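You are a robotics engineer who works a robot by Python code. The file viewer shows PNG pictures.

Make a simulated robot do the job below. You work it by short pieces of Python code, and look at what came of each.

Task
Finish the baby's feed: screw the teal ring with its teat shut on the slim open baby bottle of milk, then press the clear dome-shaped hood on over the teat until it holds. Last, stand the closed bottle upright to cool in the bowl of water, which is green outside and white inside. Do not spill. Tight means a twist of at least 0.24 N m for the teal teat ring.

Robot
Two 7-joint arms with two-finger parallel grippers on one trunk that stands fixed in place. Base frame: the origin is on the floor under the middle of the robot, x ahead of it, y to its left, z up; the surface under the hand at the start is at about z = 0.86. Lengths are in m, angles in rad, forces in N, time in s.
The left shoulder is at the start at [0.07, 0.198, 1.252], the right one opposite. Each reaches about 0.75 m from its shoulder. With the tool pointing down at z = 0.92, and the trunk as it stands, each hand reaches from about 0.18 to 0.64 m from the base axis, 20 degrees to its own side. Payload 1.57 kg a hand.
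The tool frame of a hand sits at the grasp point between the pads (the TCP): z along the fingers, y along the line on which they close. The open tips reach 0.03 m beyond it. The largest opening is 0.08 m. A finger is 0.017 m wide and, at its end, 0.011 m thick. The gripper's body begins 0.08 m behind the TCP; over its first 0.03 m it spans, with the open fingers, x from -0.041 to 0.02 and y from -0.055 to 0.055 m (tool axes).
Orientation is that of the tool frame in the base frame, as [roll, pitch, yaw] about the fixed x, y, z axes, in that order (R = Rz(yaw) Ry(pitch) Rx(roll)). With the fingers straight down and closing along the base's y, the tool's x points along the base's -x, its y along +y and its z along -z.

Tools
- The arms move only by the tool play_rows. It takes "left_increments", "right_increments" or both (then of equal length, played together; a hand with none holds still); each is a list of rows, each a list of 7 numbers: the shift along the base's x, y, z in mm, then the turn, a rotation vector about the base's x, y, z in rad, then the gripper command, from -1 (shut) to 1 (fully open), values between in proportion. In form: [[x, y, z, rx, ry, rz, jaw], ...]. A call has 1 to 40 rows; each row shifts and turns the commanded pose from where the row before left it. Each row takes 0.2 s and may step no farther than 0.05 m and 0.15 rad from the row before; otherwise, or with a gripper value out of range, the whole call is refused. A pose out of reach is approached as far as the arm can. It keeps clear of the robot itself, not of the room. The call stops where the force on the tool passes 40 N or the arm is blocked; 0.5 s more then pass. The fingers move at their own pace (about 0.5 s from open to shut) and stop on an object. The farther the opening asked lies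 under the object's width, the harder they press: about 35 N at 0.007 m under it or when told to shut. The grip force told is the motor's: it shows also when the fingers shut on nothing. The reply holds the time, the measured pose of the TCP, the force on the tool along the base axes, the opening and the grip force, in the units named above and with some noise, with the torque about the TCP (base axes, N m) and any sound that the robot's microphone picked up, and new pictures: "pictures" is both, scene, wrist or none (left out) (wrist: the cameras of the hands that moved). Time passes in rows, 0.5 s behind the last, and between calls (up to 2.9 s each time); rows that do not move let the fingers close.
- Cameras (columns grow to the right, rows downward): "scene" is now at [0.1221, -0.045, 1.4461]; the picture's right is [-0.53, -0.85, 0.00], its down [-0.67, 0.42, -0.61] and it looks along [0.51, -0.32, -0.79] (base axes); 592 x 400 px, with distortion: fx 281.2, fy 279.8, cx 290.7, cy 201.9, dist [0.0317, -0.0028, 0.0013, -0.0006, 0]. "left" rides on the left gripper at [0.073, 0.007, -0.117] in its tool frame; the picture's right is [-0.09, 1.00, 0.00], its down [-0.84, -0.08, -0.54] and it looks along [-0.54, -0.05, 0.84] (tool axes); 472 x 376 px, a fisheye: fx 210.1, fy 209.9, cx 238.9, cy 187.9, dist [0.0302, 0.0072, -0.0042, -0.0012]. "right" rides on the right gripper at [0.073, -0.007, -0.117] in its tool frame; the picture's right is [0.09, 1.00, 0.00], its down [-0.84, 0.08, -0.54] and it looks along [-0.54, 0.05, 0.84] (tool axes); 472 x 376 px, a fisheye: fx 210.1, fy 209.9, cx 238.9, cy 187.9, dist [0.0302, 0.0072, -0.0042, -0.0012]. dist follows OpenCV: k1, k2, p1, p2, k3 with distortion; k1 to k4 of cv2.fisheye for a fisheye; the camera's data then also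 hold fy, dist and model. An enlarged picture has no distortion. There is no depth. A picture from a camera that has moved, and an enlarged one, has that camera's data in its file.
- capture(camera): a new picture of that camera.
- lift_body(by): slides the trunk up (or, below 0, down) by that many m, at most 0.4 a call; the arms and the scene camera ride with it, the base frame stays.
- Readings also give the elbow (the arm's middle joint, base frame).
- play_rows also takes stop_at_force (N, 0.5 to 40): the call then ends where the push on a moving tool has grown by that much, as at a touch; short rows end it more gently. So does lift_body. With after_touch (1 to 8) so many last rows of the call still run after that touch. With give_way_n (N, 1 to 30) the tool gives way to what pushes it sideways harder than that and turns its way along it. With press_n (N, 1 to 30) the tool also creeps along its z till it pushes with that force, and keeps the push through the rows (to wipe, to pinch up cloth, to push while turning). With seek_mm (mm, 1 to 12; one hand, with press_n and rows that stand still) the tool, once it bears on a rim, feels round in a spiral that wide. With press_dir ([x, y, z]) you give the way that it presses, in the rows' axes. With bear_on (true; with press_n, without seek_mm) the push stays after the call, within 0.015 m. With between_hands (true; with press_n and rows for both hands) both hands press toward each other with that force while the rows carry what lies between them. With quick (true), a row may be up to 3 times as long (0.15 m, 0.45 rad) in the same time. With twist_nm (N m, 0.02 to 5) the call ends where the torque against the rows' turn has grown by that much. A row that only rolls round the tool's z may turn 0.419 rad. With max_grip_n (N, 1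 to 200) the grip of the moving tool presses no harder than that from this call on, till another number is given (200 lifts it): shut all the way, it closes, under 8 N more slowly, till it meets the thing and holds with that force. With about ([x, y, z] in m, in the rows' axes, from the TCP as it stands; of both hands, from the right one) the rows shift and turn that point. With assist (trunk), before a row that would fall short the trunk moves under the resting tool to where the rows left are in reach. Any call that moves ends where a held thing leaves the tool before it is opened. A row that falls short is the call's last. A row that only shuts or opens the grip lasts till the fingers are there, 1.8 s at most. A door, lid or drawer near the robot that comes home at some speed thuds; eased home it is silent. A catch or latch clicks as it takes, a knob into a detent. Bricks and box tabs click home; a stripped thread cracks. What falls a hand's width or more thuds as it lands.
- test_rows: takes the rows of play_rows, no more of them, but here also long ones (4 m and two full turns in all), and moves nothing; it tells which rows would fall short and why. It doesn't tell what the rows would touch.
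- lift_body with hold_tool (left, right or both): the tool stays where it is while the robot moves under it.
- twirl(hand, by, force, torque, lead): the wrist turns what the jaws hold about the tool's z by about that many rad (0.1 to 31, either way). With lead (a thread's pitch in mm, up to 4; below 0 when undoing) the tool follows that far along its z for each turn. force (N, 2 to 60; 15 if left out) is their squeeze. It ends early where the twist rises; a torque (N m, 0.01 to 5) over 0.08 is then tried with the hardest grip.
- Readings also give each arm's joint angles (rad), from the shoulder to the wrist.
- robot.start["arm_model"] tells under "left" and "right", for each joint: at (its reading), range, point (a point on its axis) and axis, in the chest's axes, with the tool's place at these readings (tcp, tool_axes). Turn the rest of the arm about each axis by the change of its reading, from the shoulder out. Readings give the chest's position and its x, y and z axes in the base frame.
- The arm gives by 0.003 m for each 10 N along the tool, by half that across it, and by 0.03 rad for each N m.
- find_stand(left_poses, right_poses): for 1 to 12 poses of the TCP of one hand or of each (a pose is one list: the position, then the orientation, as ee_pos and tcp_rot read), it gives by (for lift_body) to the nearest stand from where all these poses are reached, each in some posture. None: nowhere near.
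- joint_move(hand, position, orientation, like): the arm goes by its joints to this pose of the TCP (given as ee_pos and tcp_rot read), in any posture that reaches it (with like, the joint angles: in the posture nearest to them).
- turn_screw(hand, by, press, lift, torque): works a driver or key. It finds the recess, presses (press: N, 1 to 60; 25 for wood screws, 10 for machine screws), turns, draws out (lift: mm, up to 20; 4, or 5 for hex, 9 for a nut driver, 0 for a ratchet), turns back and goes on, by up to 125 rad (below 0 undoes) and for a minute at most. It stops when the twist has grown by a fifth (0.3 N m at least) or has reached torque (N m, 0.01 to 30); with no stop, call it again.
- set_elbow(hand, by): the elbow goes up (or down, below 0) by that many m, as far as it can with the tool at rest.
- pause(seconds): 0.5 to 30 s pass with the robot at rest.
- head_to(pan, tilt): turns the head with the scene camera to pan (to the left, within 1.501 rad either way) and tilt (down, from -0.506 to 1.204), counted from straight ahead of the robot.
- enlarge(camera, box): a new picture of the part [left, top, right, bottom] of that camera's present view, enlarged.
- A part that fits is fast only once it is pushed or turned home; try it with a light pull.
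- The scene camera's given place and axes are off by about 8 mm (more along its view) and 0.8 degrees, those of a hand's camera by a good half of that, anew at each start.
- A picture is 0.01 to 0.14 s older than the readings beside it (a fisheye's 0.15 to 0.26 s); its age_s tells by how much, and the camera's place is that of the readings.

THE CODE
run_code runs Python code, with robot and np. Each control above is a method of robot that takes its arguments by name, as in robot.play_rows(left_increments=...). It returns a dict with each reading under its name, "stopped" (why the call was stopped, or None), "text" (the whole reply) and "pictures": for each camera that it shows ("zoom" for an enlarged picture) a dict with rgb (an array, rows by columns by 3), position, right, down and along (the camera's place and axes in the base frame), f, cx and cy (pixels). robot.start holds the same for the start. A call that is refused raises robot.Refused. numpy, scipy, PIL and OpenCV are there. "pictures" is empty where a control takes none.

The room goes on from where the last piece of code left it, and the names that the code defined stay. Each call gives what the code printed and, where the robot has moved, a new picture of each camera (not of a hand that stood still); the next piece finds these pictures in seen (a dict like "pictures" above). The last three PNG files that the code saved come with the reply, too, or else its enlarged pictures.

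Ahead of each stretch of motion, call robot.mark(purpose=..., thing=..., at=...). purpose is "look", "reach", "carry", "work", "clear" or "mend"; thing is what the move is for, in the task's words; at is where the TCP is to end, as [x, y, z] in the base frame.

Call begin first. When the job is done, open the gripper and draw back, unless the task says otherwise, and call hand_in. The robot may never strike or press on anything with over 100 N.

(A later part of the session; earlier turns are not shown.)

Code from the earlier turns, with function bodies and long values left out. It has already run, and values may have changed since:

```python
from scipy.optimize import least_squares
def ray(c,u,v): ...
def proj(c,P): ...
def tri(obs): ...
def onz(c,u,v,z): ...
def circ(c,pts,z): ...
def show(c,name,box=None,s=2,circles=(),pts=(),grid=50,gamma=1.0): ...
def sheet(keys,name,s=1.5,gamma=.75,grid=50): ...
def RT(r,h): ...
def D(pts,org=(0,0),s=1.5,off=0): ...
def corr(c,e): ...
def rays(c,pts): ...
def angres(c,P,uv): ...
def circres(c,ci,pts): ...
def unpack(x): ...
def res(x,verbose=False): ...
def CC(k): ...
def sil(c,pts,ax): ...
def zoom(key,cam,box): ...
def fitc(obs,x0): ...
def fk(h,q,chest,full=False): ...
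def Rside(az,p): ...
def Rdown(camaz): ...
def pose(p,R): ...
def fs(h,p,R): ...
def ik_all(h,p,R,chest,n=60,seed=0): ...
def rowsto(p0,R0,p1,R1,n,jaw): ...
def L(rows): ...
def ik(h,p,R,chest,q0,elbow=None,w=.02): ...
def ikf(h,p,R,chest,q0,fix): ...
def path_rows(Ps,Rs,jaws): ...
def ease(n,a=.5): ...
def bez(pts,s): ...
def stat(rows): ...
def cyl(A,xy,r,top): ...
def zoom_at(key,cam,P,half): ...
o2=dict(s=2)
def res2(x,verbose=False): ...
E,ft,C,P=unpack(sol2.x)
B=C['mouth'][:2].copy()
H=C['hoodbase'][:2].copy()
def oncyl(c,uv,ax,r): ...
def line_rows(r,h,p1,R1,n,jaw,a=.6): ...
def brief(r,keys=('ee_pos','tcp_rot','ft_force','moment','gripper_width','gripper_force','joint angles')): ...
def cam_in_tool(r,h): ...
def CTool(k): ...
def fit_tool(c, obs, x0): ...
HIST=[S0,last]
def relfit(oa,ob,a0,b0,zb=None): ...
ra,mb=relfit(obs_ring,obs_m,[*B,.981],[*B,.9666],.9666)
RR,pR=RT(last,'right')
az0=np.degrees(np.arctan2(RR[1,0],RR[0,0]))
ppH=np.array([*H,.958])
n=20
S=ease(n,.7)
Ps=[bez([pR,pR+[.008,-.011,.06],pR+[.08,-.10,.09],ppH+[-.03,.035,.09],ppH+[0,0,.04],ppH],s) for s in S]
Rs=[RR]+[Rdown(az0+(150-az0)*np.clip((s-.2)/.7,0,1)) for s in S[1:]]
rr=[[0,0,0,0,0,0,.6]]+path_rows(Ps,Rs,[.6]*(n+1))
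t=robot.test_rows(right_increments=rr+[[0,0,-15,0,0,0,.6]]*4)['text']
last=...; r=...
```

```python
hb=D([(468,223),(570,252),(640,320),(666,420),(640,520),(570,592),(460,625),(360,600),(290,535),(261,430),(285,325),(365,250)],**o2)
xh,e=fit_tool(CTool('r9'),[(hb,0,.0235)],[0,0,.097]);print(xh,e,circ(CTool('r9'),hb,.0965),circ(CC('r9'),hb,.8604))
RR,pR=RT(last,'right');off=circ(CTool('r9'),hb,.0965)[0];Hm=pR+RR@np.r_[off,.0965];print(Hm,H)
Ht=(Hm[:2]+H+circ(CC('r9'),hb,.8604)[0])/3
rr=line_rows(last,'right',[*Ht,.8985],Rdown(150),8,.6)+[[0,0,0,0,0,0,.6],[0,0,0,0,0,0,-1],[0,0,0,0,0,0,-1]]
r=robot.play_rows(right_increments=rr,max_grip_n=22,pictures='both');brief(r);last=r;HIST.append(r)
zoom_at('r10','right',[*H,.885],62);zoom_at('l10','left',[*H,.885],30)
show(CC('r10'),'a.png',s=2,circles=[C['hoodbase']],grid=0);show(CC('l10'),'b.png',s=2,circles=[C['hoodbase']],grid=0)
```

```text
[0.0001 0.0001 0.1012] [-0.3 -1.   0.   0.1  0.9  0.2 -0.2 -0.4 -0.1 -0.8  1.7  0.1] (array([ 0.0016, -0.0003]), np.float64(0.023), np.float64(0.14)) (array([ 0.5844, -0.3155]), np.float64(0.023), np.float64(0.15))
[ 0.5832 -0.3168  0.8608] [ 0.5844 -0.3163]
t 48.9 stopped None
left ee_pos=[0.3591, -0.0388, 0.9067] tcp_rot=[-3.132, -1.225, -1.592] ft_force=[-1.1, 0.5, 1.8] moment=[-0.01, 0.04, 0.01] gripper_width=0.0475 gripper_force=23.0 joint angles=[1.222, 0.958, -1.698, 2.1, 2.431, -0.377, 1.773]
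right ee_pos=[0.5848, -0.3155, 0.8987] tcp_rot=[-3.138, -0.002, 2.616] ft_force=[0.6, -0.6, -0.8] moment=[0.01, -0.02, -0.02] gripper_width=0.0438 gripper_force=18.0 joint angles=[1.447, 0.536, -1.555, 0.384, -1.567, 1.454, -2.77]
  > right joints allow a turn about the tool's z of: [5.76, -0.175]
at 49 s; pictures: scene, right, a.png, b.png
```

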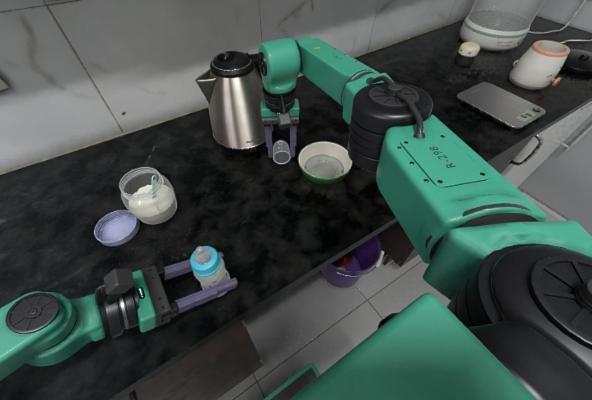

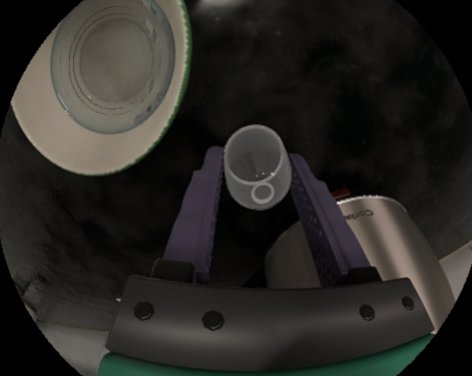

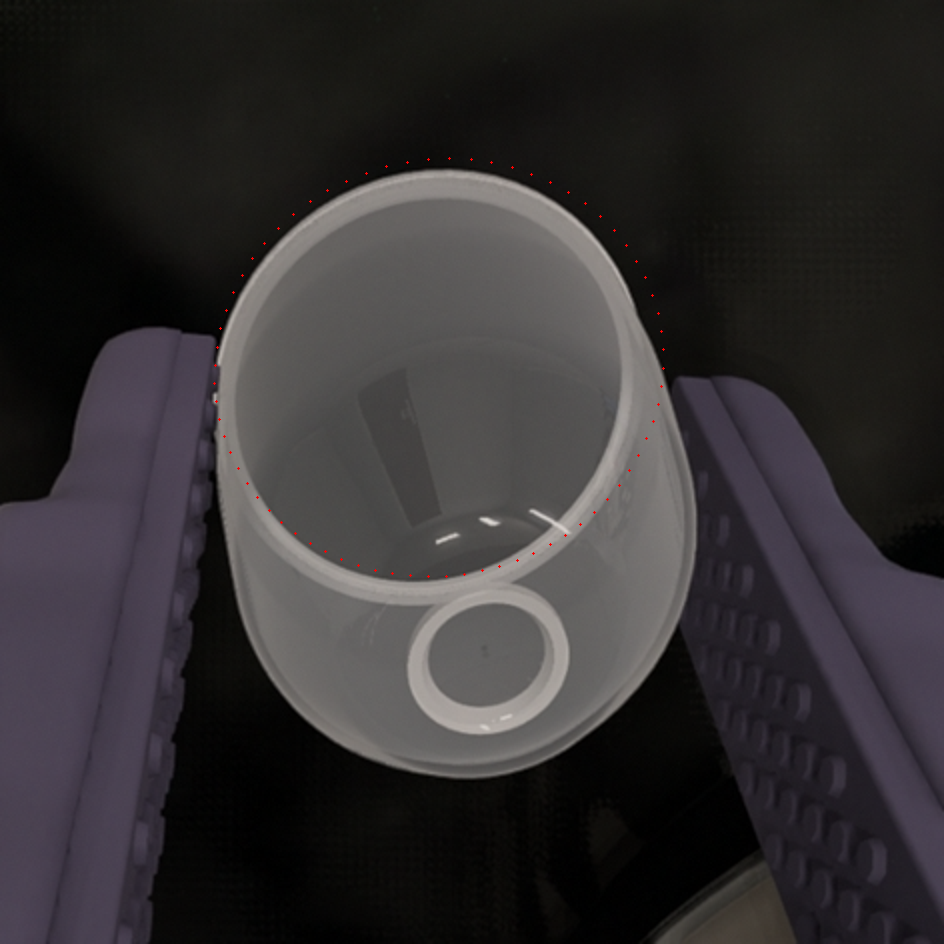

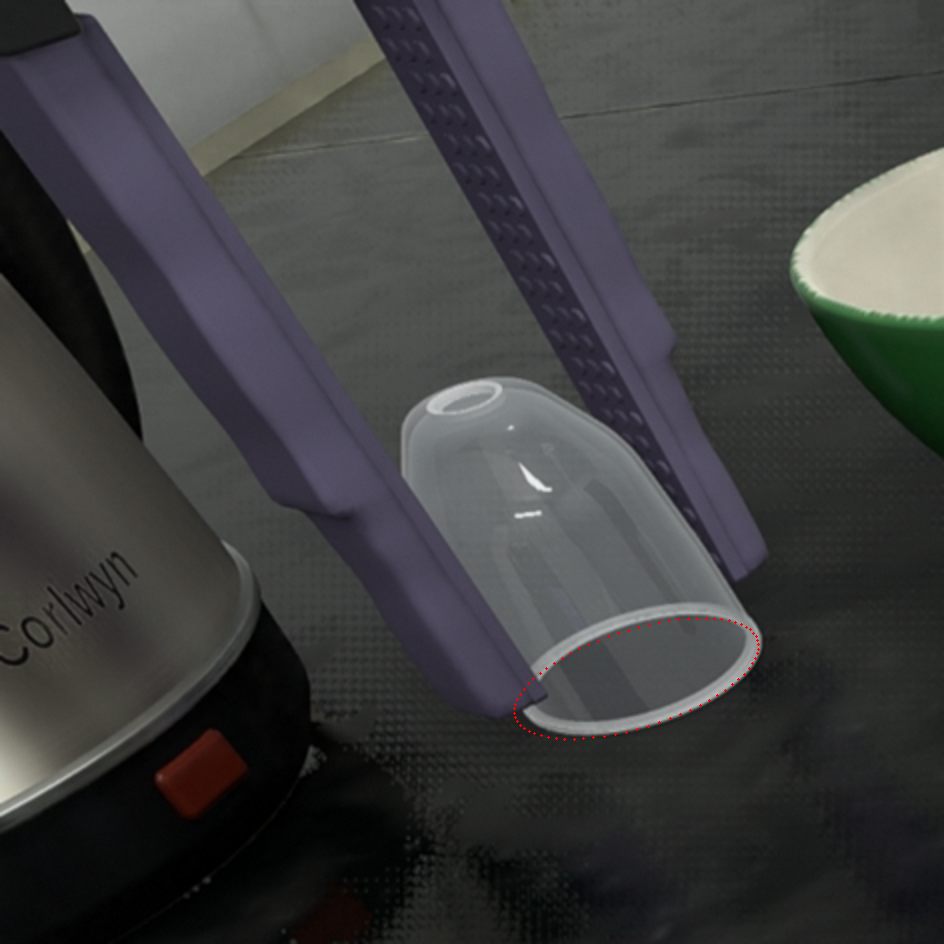

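```python
hb=D([(440,184),(540,213),(605,285),(627,375),(600,480),(520,562),(410,592),(310,562),(248,495),(226,405),(250,295),(330,215)],**o2)
print(fit_tool(CTool('r10'),[(hb,0,.023)],[0,0,.039]))
RR,pR=RT(last,'right')
Bn=np.array([.3592,-.0386]);hov=np.array([*Bn,1.026]);top=np.array([*Bn,1.062]);n=22;S=ease(n,.6)
Ps=[bez([pR,pR+[-.003,.002,.10],pR+[-.07,.07,.19],top+[.035,-.045,.03],top+[0,0,.025],top],s) for s in S]+[top+(hov-top)*s for s in(.3,.6,.85,1)]
Rs=[RR]+[Rdown(150+30*np.clip((s-.3)/.6,0,1)) for s in S[1:]]+[Rdown(180)]*4
rr=path_rows(Ps,Rs,[-1]*len(Ps));print(stat(rr));print(np.array(Ps)[::2].round(3))
t=robot.test_rows(right_increments=rr)['text'];print(t)
if t.startswith('every'):
    robot.mark(purpose='carry',thing='clear dome-shaped hood',at=[float(Bn[0]),float(Bn[1]),0.994])
    r=robot.play_rows(right_increments=rr,pictures='both');brief(r);last=r;HIST.append(r)
    zoom_at('r7','right',[*B,.985],60);zoom_at('l7','left',[*B,.982],75);zoom_at('s7','scene',[*B,.98],33)
    for k,nm in(('r7','a'),('l7','b'),('s7','c')): show(CC(k),nm+'.png',s=2,grid=0)
```

```text
(array([-0.0026, -0.0003,  0.0432]), array([ 6.3,  4.4, -1.8, -6.2, -5. ,  1.8,  7. ,  4.4, -1.9, -7.6, -3.3,
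        1.8]))
(26, np.float64(35.0), np.float64(0.051))
[[ 0.585 -0.316  0.899]
 [ 0.582 -0.313  0.924]
 [ 0.573 -0.304  0.958]
 [ 0.553 -0.281  0.997]
 [ 0.522 -0.244  1.032]
 [ 0.482 -0.195  1.059]
 [ 0.44  -0.143  1.075]
 [ 0.404 -0.097  1.081]
 [ 0.379 -0.065  1.08 ]
 [ 0.365 -0.047  1.075]
 [ 0.36  -0.04   1.068]
 [ 0.359 -0.039  1.062]
 [ 0.359 -0.039  1.04 ]
 [ 0.359 -0.039  1.026]]
every row is in reach
t 54.3 stopped None
left ee_pos=[0.3591, -0.0386, 0.9066] tcp_rot=[-3.134, -1.227, -1.591] ft_force=[0.2, -1.2, 1.1] moment=[-0.1, 0.03, 0.04] gripper_width=0.0475 gripper_force=22.8 joint angles=[1.216, 0.956, -1.695, 2.094, 2.433, -0.379, 1.768]
right ee_pos=[0.3599, -0.0364, 1.0266] tcp_rot=[3.14, 0.003, 3.14] ft_force=[-0.1, 0.4, 0.3] moment=[-0.05, 0.02, -0.01] gripper_width=0.0421 gripper_force=19.0 joint angles=[1.709, 0.592, -1.513, 1.817, -1.429, 1.67, -1.906]
  > right joints allow a turn about the tool's z of: [5.236, -1.047]
at 54 s; pictures: scene, right, a.png, b.png, c.png
```

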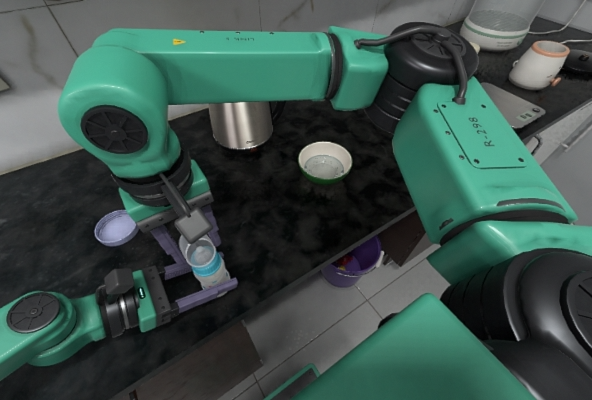

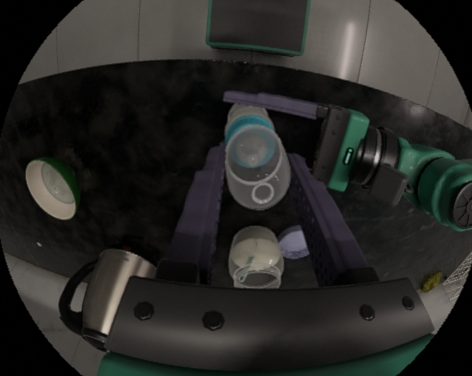

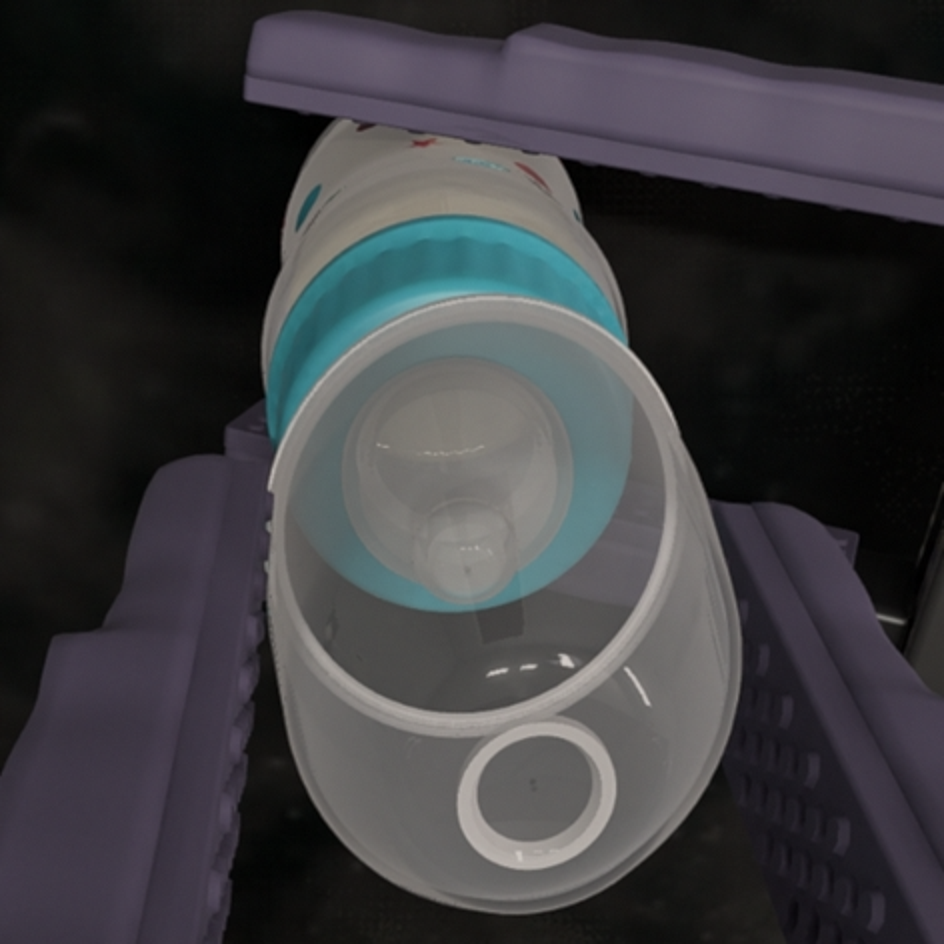

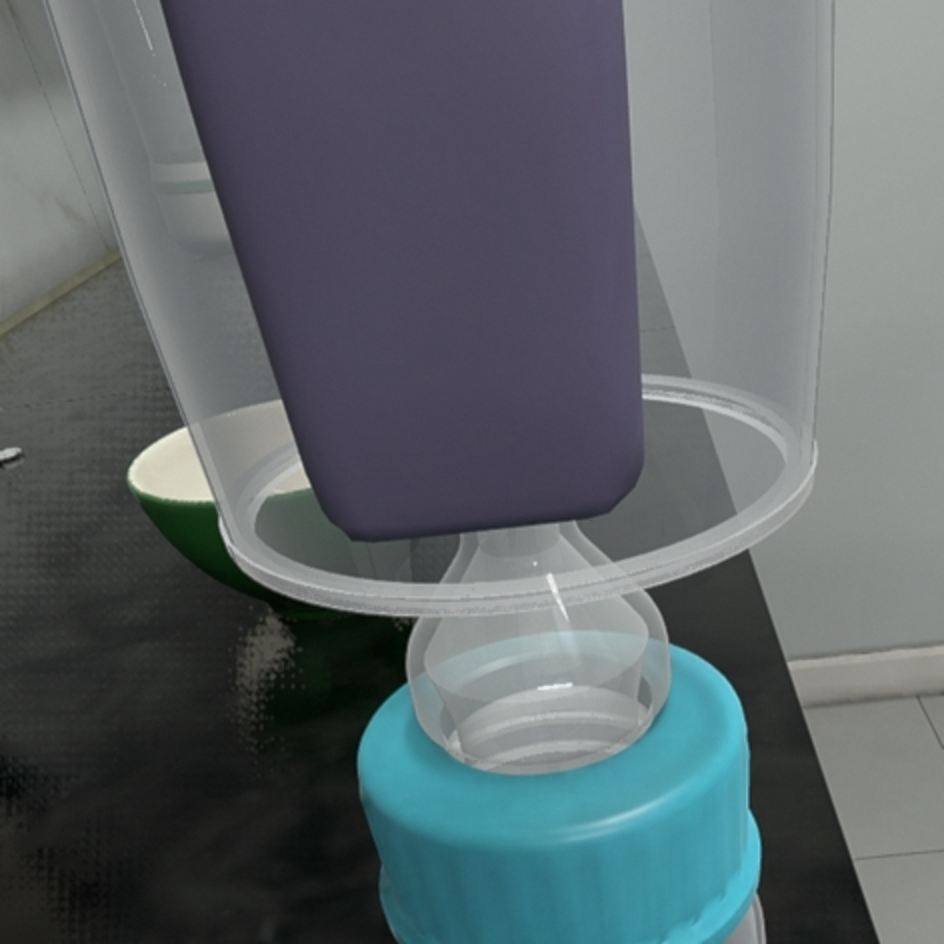

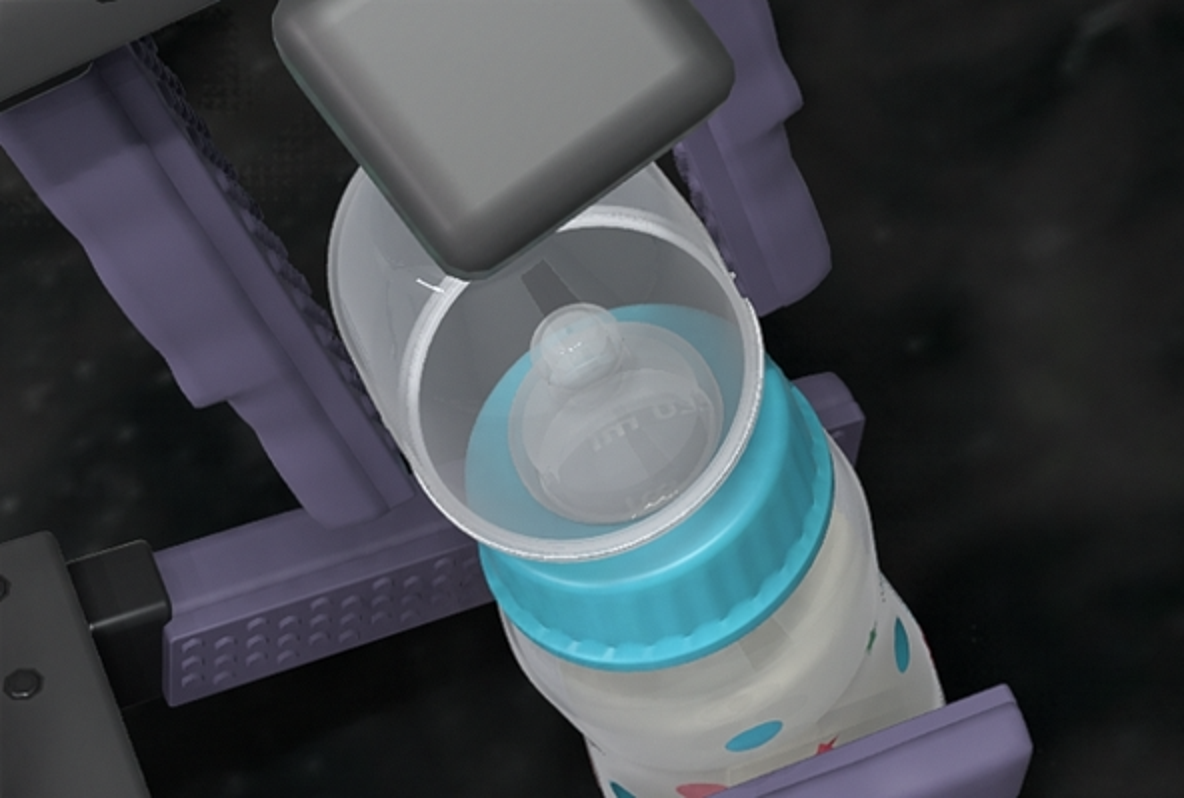

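```python
def ellres(c,x,pts):
    d=rays(c,pts);t=(x[2]-c['position'][2])/d[:,2];Q=(c['position']+d*t[:,None])[:,:2]-x[:2]
    return (np.hypot(Q[:,0]/x[3],Q[:,1]/x[4])-1)*.023/t
oh={'r7':D([(488,309),(580,336),(648,405),(674,500),(648,605),(570,692),(462,724),(365,697),(302,630),(277,535),(300,425),(378,343)],**o2),
 's7':D([(590,217),(670,230),(730,285),(756,365),(735,445),(670,520),(580,554),(490,536),(430,480),(411,405),(430,325)],**o2),
 'l7':D([(235,540),(280,574),(360,595),(460,600),(580,585),(690,552),(775,505),(803,460),(785,422),(730,394),(660,385)],**o2)}
orr={'r7':[(D([(268,385),(290,310),(360,241),(455,214),(550,240),(610,305)],**o2),0,.0229)],
 's7':[(D([(487,580),(530,640),(620,670),(710,650),(790,585),(830,505),(828,440)],**o2),0,.0229)],
 'l7':[(D([(445,752),(490,770),(540,774),(590,764),(635,742)],**o2),.0214,.013)]}
def hoodfit(oh,orr,h0,r0):
    keys=list(oh)
    def f(x):
        r=[]
        for i,k in enumerate(keys):
            e=x[8+6*i:14+6*i];c=corr(CC(k),e);r.append(e/[.001,.001,.001,.003,.003,.003]);w=2*c['f']/1.5
            r.append(ellres(c,x[:5],oh[k])*w)
            for pts,dz,rad in orr[k]: r.append(circres(c,np.array([x[5],x[6],x[7]+dz,rad]),pts)*w)
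        return np.concatenate(r)
    s=least_squares(f,np.r_[h0,r0,np.zeros(6*len(keys))],x_scale=.01,loss='soft_l1')
    print('hood',s.x[:5],'ring',s.x[5:8],'ring-hood mm',(s.x[5:8]-s.x[:3])*1000,'rms',np.sqrt(np.mean(s.fun**2)).round(2));return s.x
xx=hoodfit(oh,orr,[*Bn,.988,.024,.022],[*Bn,.953])
```

```text
hood [ 0.3588 -0.0374  0.9883  0.0232  0.0206] ring [ 0.3596 -0.0379  0.9477] ring-hood mm [  0.7473  -0.4775 -40.6529] rms 2.36
at 54 s; pictures: none, as the robot has not moved
```

```python
fl9=D([(372,622),(400,660),(450,687),(510,695),(570,683),(620,652),(650,610)],**o2);tb9=D([(425,507),(455,519),(490,522),(530,513),(562,494)],**o2)
def f(x): return np.r_[circres(CC('l9'),np.array([*x,.0229]),fl9),circres(CC('l9'),np.array([x[0],x[1],x[2]+.0214,.013]),tb9)]/.001
s=least_squares(f,[*Bn,.953],x_scale=.01);print(s.x,s.fun.round(1))
for k in('r7','s7'):
    for z in(.948,.953): print(k,z,circ(CC(k),orr[k][0][0],z))
for k in oh:
    for z in (.986,.988,.99):
        s=least_squares(lambda x:ellres(CC(k),np.array([x[0],x[1],z,x[2],x[3]]),oh[k])/.001,[*Bn,.023,.021],x_scale=.01);print(k,z,s.x,np.std(s.fun).round(1))
print(sil(CC('l7'),D([(358,770),(747,730),(378,880),(762,850),(406,665),(669,650)],**o2),Bn),sil(CC('l7'),D([(218,520),(817,460),(125,280),(828,250)],**o2),Bn))
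```

```text
[ 0.3588 -0.0411  0.9503] [ 6.4 -4.7 -2.8  3.   3.9 -1.4 -1.7 -6.7 -0.6  5.3  2.5 -5.5]
r7 0.948 (array([ 0.3613, -0.038 ]), np.float64(0.0229), np.float64(0.07))
r7 0.953 (array([ 0.3596, -0.0385]), np.float64(0.0223), np.float64(0.07))
s7 0.948 (array([ 0.3621, -0.0389]), np.float64(0.0232), np.float64(0.17))
s7 0.953 (array([ 0.3592, -0.039 ]), np.float64(0.023), np.float64(0.17))
r7 0.986 [ 0.3621 -0.0371  0.0237  0.0209] 0.7
r7 0.988 [ 0.3612 -0.0373  0.0234  0.0206] 0.7
r7 0.99 [ 0.3603 -0.0376  0.023   0.0203] 0.7
s7 0.986 [ 0.3608 -0.0382  0.0238  0.0209] 0.8
s7 0.988 [ 0.3596 -0.0382  0.0237  0.0208] 0.8
s7 0.99 [ 0.3583 -0.0382  0.0236  0.0206] 0.8
l7 0.986 [ 0.3597 -0.0603  0.0292  0.0292] 1.7
l7 0.988 [ 0.3591 -0.0535  0.0273  0.0273] 1.8
l7 0.99 [ 0.3586 -0.0466  0.0254  0.0254] 1.9
[(111.1, 19.4), (109.3, 20.7), (98.6, 21.5), (95.0, 22.9), (119.1, 12.0), (116.9, 13.1)] [(133.9, 22.9), (132.4, 25.3), (147.3, 22.6), (144.1, 24.9)]
at 54 s; pictures: none, as the robot has not moved
```

```python
rr=[[.3,-.5,0,0,0,0,-1],[.25,-.45,0,0,0,0,-1],[0,0,-2,0,0,0,-1],[0,0,-3,0,0,0,-1],[0,0,-3,0,0,0,-1]]
r=robot.play_rows(right_increments=rr,max_grip_n=5,pictures='none');brief(r);last=r
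if .0445<r['right_gripper_width']<.049:
    rr=[[0,0,-3,0,0,0,-1]]*4+[[0,0,-2,0,0,0,-1]]*9
    r=robot.play_rows(right_increments=rr,stop_at_force=3.5,pictures='both');brief(r);last=r;HIST.append(r)
zoom_at('r7','right',[*B,.98],60);zoom_at('l7','left',[*B,.97],80);zoom_at('s7','scene',[*B,.97],33)
for k,nm in(('r7','a'),('l7','b'),('s7','c')): show(CC(k),nm+'.png',s=2,grid=0)
```

```text
t 55.6 stopped None
left ee_pos=[0.3591, -0.0386, 0.9066] tcp_rot=[-3.132, -1.227, -1.592] ft_force=[-0.6, -0.6, 1.7] moment=[-0.04, 0.0, -0.01] gripper_width=0.0475 gripper_force=23.2 joint angles=[1.216, 0.956, -1.695, 2.094, 2.433, -0.379, 1.768]
right ee_pos=[0.3591, -0.0391, 1.0188] tcp_rot=[3.138, 0.004, -3.133] ft_force=[-0.4, -0.9, -0.3] moment=[0.07, -0.02, 0.01] gripper_width=0.044 gripper_force=5.9 joint angles=[1.693, 0.604, -1.524, 1.827, -1.447, 1.655, -1.918]
  > right joints allow a turn about the tool's z of: [4.887, -1.047]
at 56 s; pictures: scene, right, a.png, b.png, c.png
```

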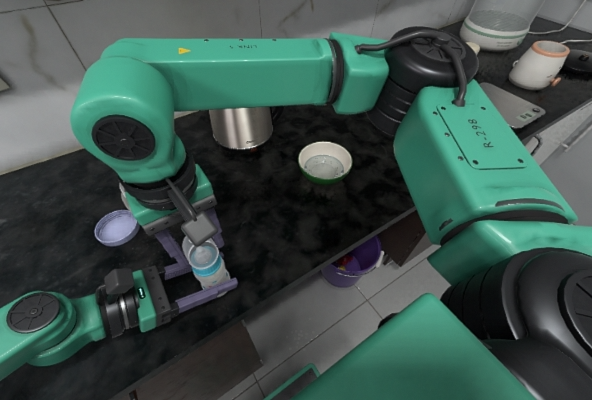

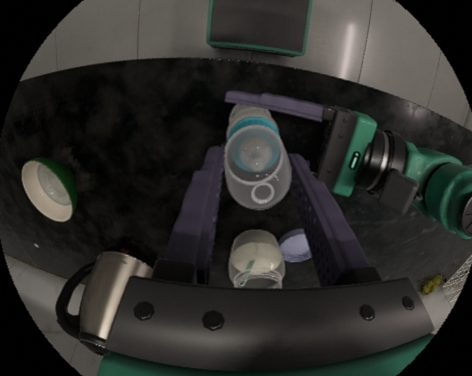

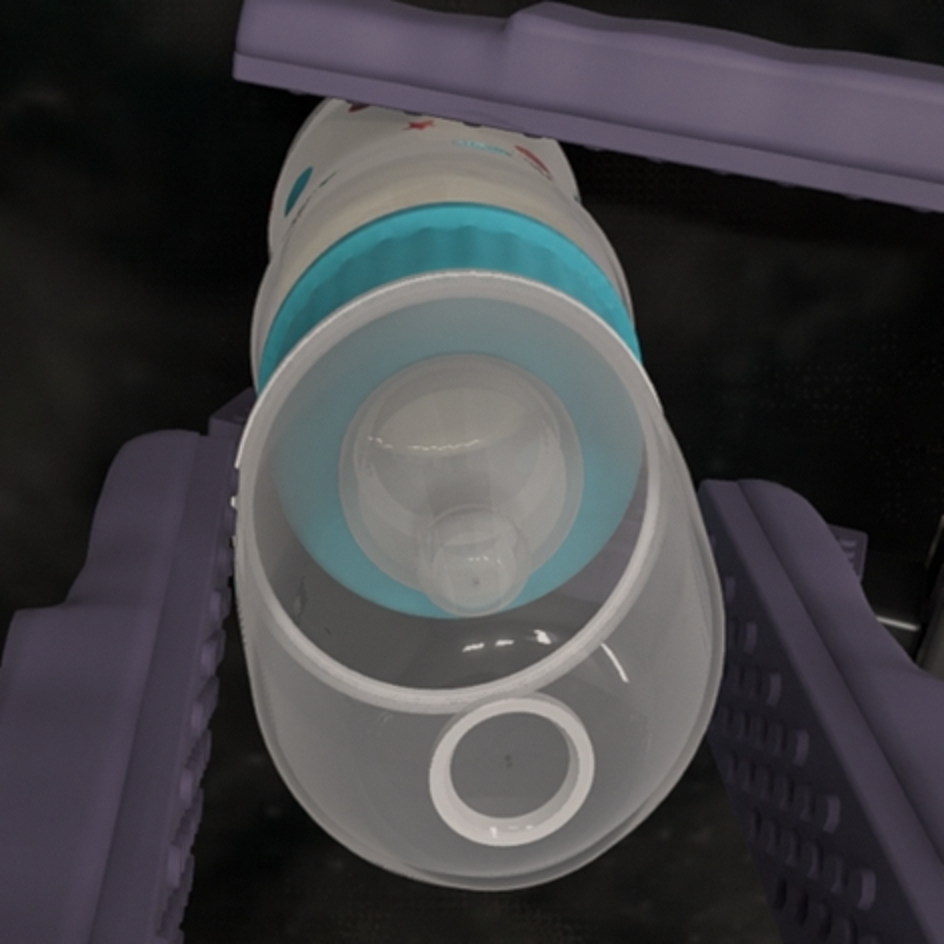

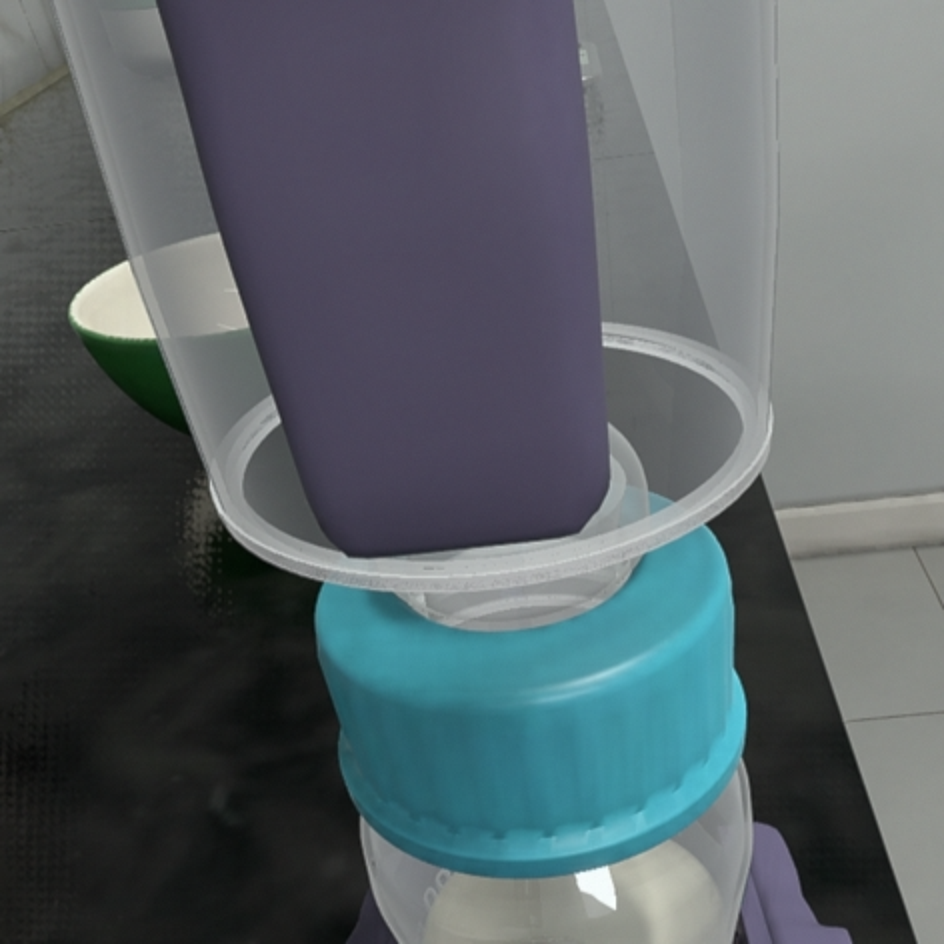

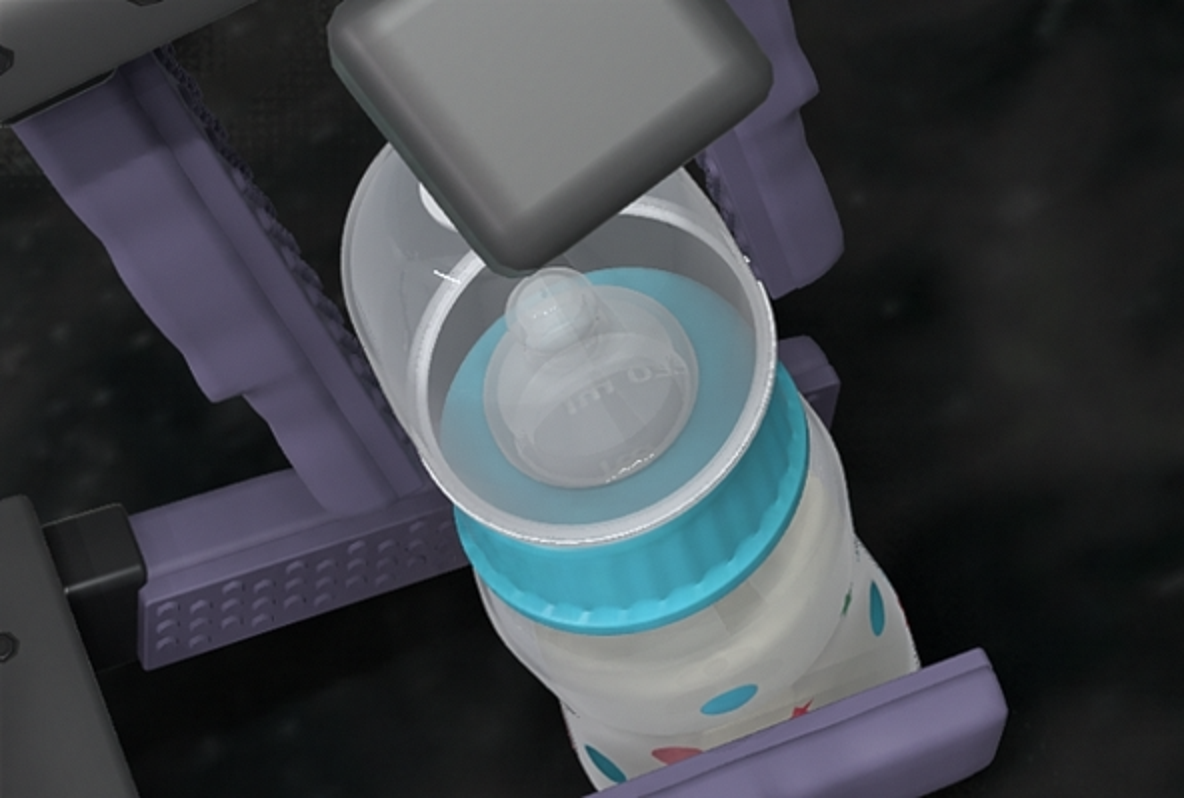

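```python
oh={'r7':D([(465,285),(560,310),(630,385),(652,480),(625,580),(545,668),(435,701),(335,672),(270,602),(247,510),(272,400),(352,318)],**o2),
 's7':D([(640,206),(700,226),(750,278),(768,345),(748,425),(680,503),(585,539),(500,522),(440,468),(422,395),(440,315)],**o2)}
orr={'r7':[(D([(262,365),(290,295),(360,228),(455,202),(545,226),(612,295)],**o2),0,.0229)],
 's7':[(D([(462,545),(505,605),(595,636),(685,616),(765,552),(806,470),(804,405)],**o2),0,.0229)]}
for k in oh:
    print(k,'ring',circ(CC(k),orr[k][0][0],.952))
    for z in (.9795,.981):
        s=least_squares(lambda x:ellres(CC(k),np.array([x[0],x[1],z,x[2],x[3]]),oh[k])/.001,[*Bn,.023,.021],x_scale=.01);print(k,z,s.x,np.std(s.fun).round(1))
print(sil(CC('l7'),D([(317,630),(734,600),(339,750),(747,715)],**o2),Bn),sil(CC('l7'),D([(208,485),(773,420),(125,250),(776,250)],**o2),Bn))
```

```text
r7 ring (array([ 0.3585, -0.0387]), np.float64(0.0218), np.float64(0.1))
r7 0.9795 [ 0.3609 -0.0399  0.0233  0.0208] 0.6
r7 0.981 [ 0.3602 -0.04    0.0231  0.0206] 0.6
s7 ring (array([ 0.3595, -0.0389]), np.float64(0.0231), np.float64(0.17))
s7 0.9795 [ 0.3594 -0.0407  0.0235  0.0215] 0.8
s7 0.981 [ 0.3585 -0.0408  0.0234  0.0214] 0.8
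[(110.8, 19.4), (107.7, 21.0), (98.0, 21.5), (94.7, 22.9)] [(125.5, 23.5), (123.8, 23.6), (140.3, 22.7), (135.0, 23.0)]
at 56 s; pictures: none, as the robot has not moved
```

```python
rr=[[-.3,.7,-1,0,0,0,-1],[-.2,.6,-1,0,0,0,-1]]+[[0,0,-2,0,0,0,-1]]*13
r=robot.play_rows(right_increments=rr,max_grip_n=3,stop_at_force=3.5,pictures='both');brief(r);last=r;HIST.append(r)
zoom_at('r7','right',[*B,.975],60);zoom_at('l7','left',[*B,.97],80);zoom_at('s7','scene',[*B,.965],33)
for k,nm in(('r7','a'),('l7','b'),('s7','c')): show(CC(k),nm+'.png',s=2,grid=0)
```

```text
t 57.9 stopped stopped in row 9 (right hand): the force on the tool changed by as much as was asked; the commanded pose now lies on the row's line, as far along as the tool got
left ee_pos=[0.3591, -0.0386, 0.9066] tcp_rot=[-3.132, -1.227, -1.592] ft_force=[0.0, -0.6, 1.0] moment=[-0.05, -0.01, 0.0] gripper_width=0.0475 gripper_force=23.0 joint angles=[1.216, 0.956, -1.695, 2.094, 2.433, -0.379, 1.768]
right ee_pos=[0.3581, -0.0365, 1.0095] tcp_rot=[3.138, 0.004, -3.133] ft_force=[1.0, 1.1, 0.0] moment=[-0.05, -0.02, -0.03] gripper_width=0.044 gripper_force=6.1 joint angles=[1.676, 0.599, -1.534, 1.836, -1.464, 1.637, -1.908]
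  > right joints allow a turn about the tool's z of: [4.887, -1.047]
  > stopped in row 9 (right hand): the force on the tool changed by as much as was asked; the commanded pose now lies on the row's line, as far along as the tool got
at 58 s; pictures: scene, right, a.png, b.png, c.png
```

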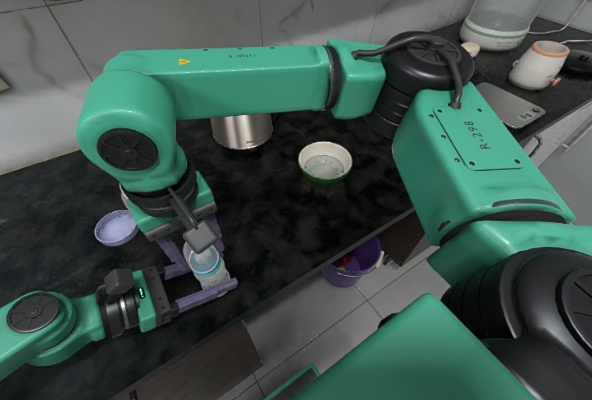

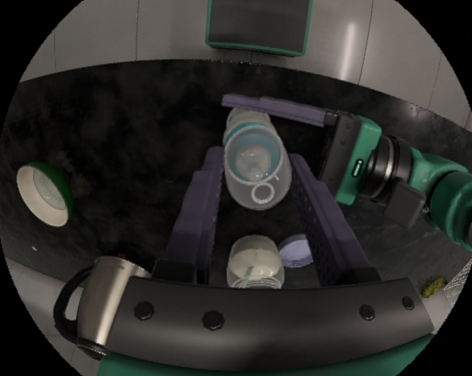

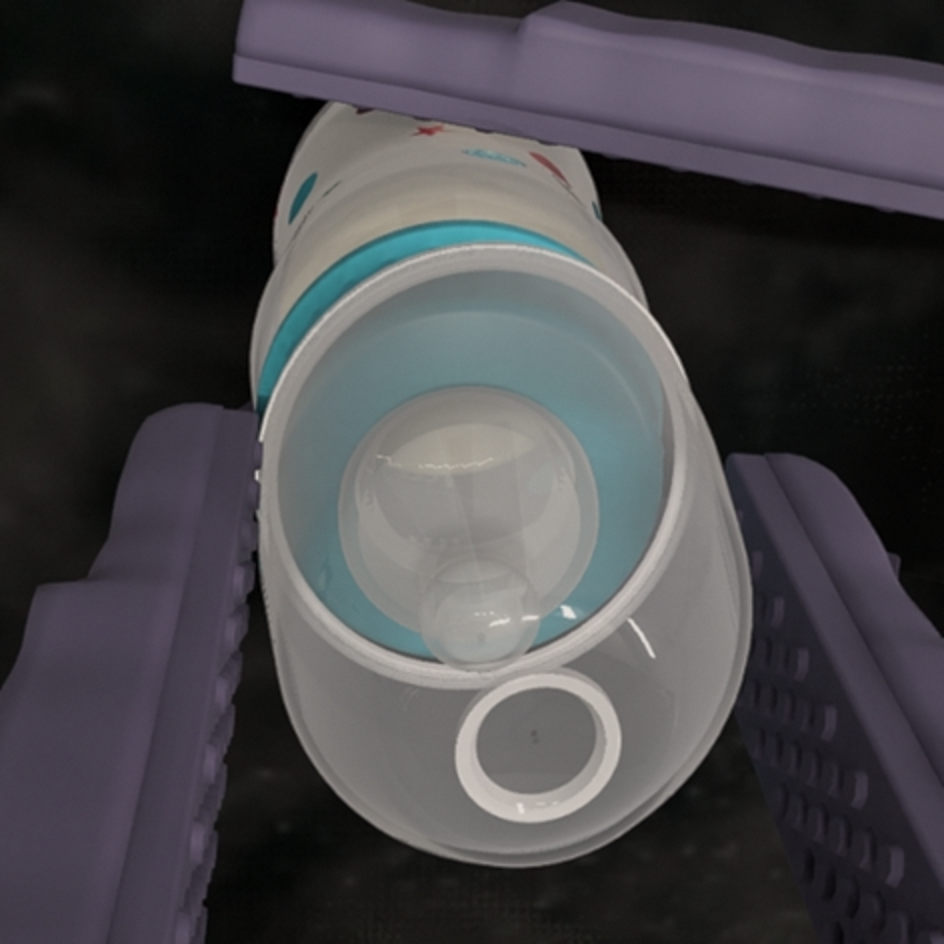

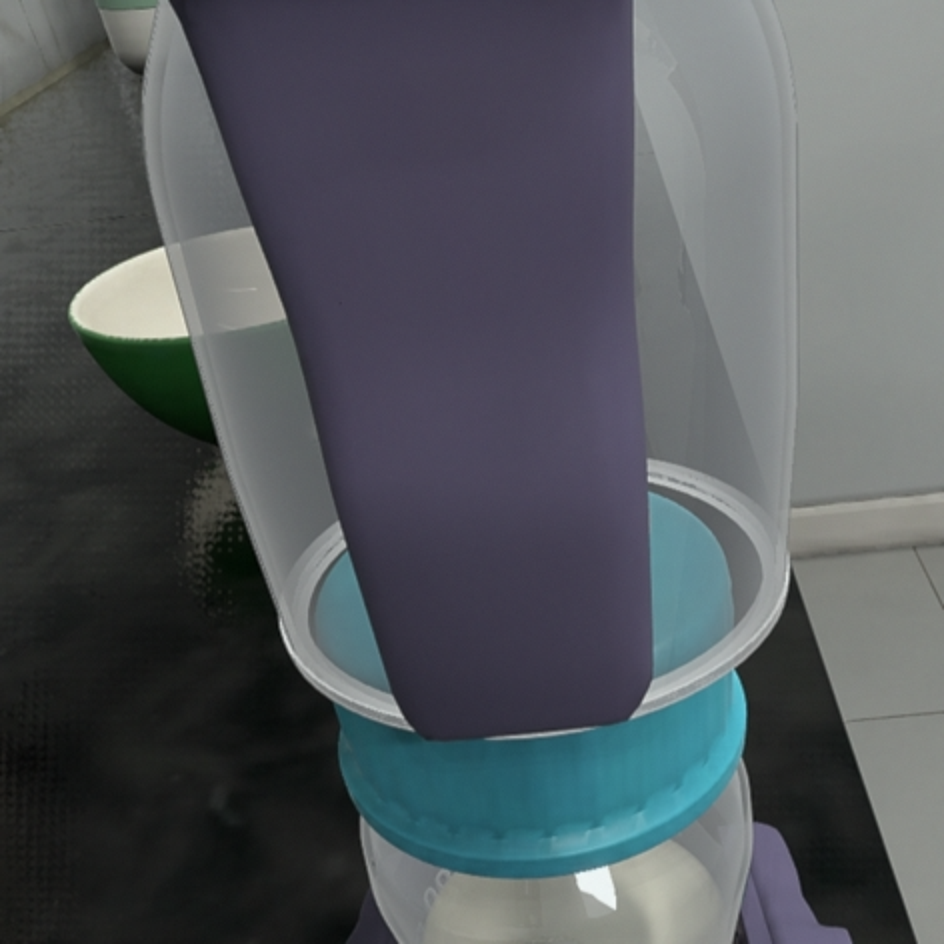

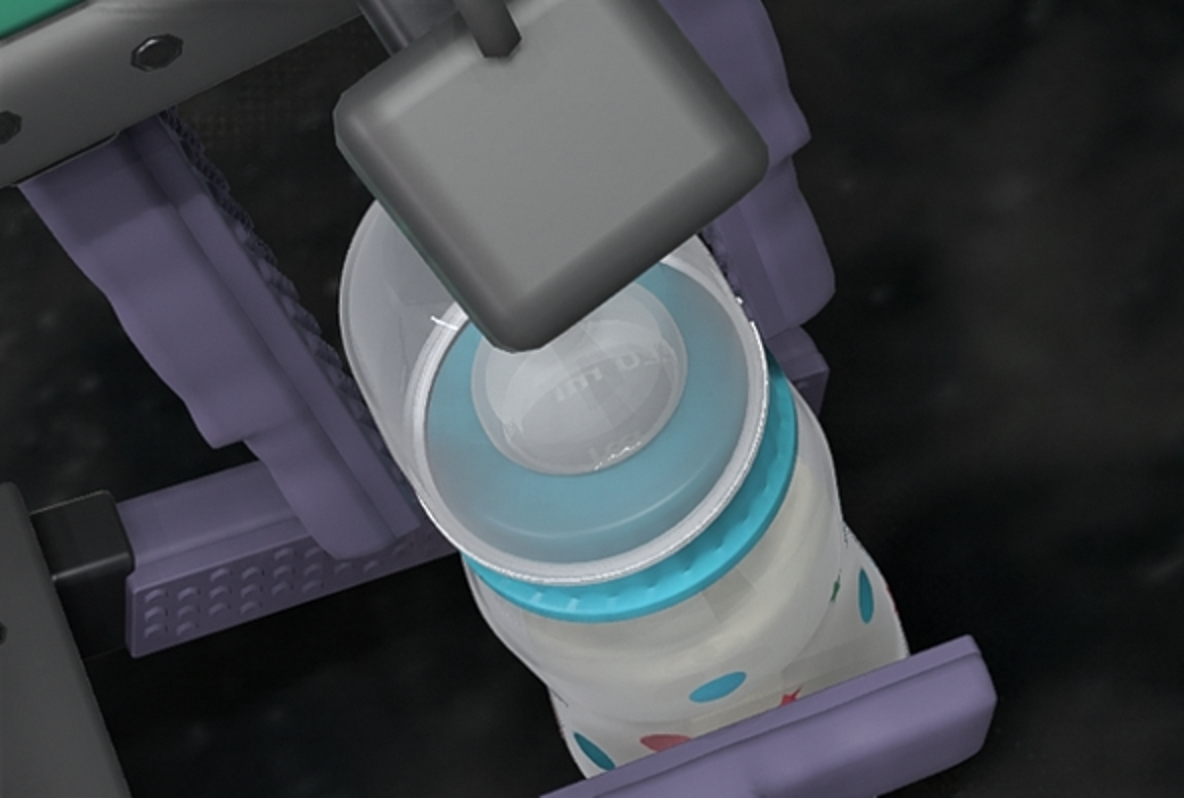

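```python
robot.mark(purpose='work',thing='clear dome-shaped hood: press it on',at=[float(Bn[0]),float(Bn[1]),0.994])
rr=[[.4,-.8,0,0,0,0,-1]]+[[0,0,0,0,0,0,-1]]*9
r=robot.play_rows(right_increments=rr,max_grip_n=5,press_n=5,pictures='both');brief(r);last=r;HIST.append(r)
zoom_at('r7','right',[*B,.97],60);zoom_at('l7','left',[*B,.97],80);zoom_at('s7','scene',[*B,.965],33)
for k,nm in(('r7','a'),('l7','b'),('s7','c')): show(CC(k),nm+'.png',s=2,grid=0)
```

```text
t 60.0 stopped None
left ee_pos=[0.3589, -0.0384, 0.9066] tcp_rot=[-3.136, -1.23, -1.59] ft_force=[1.1, 0.8, 1.0] moment=[-0.07, 0.01, 0.0] gripper_width=0.0475 gripper_force=23.3 joint angles=[1.21, 0.956, -1.689, 2.094, 2.436, -0.38, 1.763]
right ee_pos=[0.3589, -0.0378, 1.0071] tcp_rot=[3.136, 0.004, -3.133] ft_force=[-0.5, -1.1, 4.2] moment=[0.02, 0.04, 0.0] gripper_width=0.0434 gripper_force=5.4 joint angles=[1.672, 0.604, -1.534, 1.836, -1.47, 1.634, -1.911]
  > right joints allow a turn about the tool's z of: [4.887, -1.047]
at 60 s; pictures: scene, a.png, b.png, c.png
```

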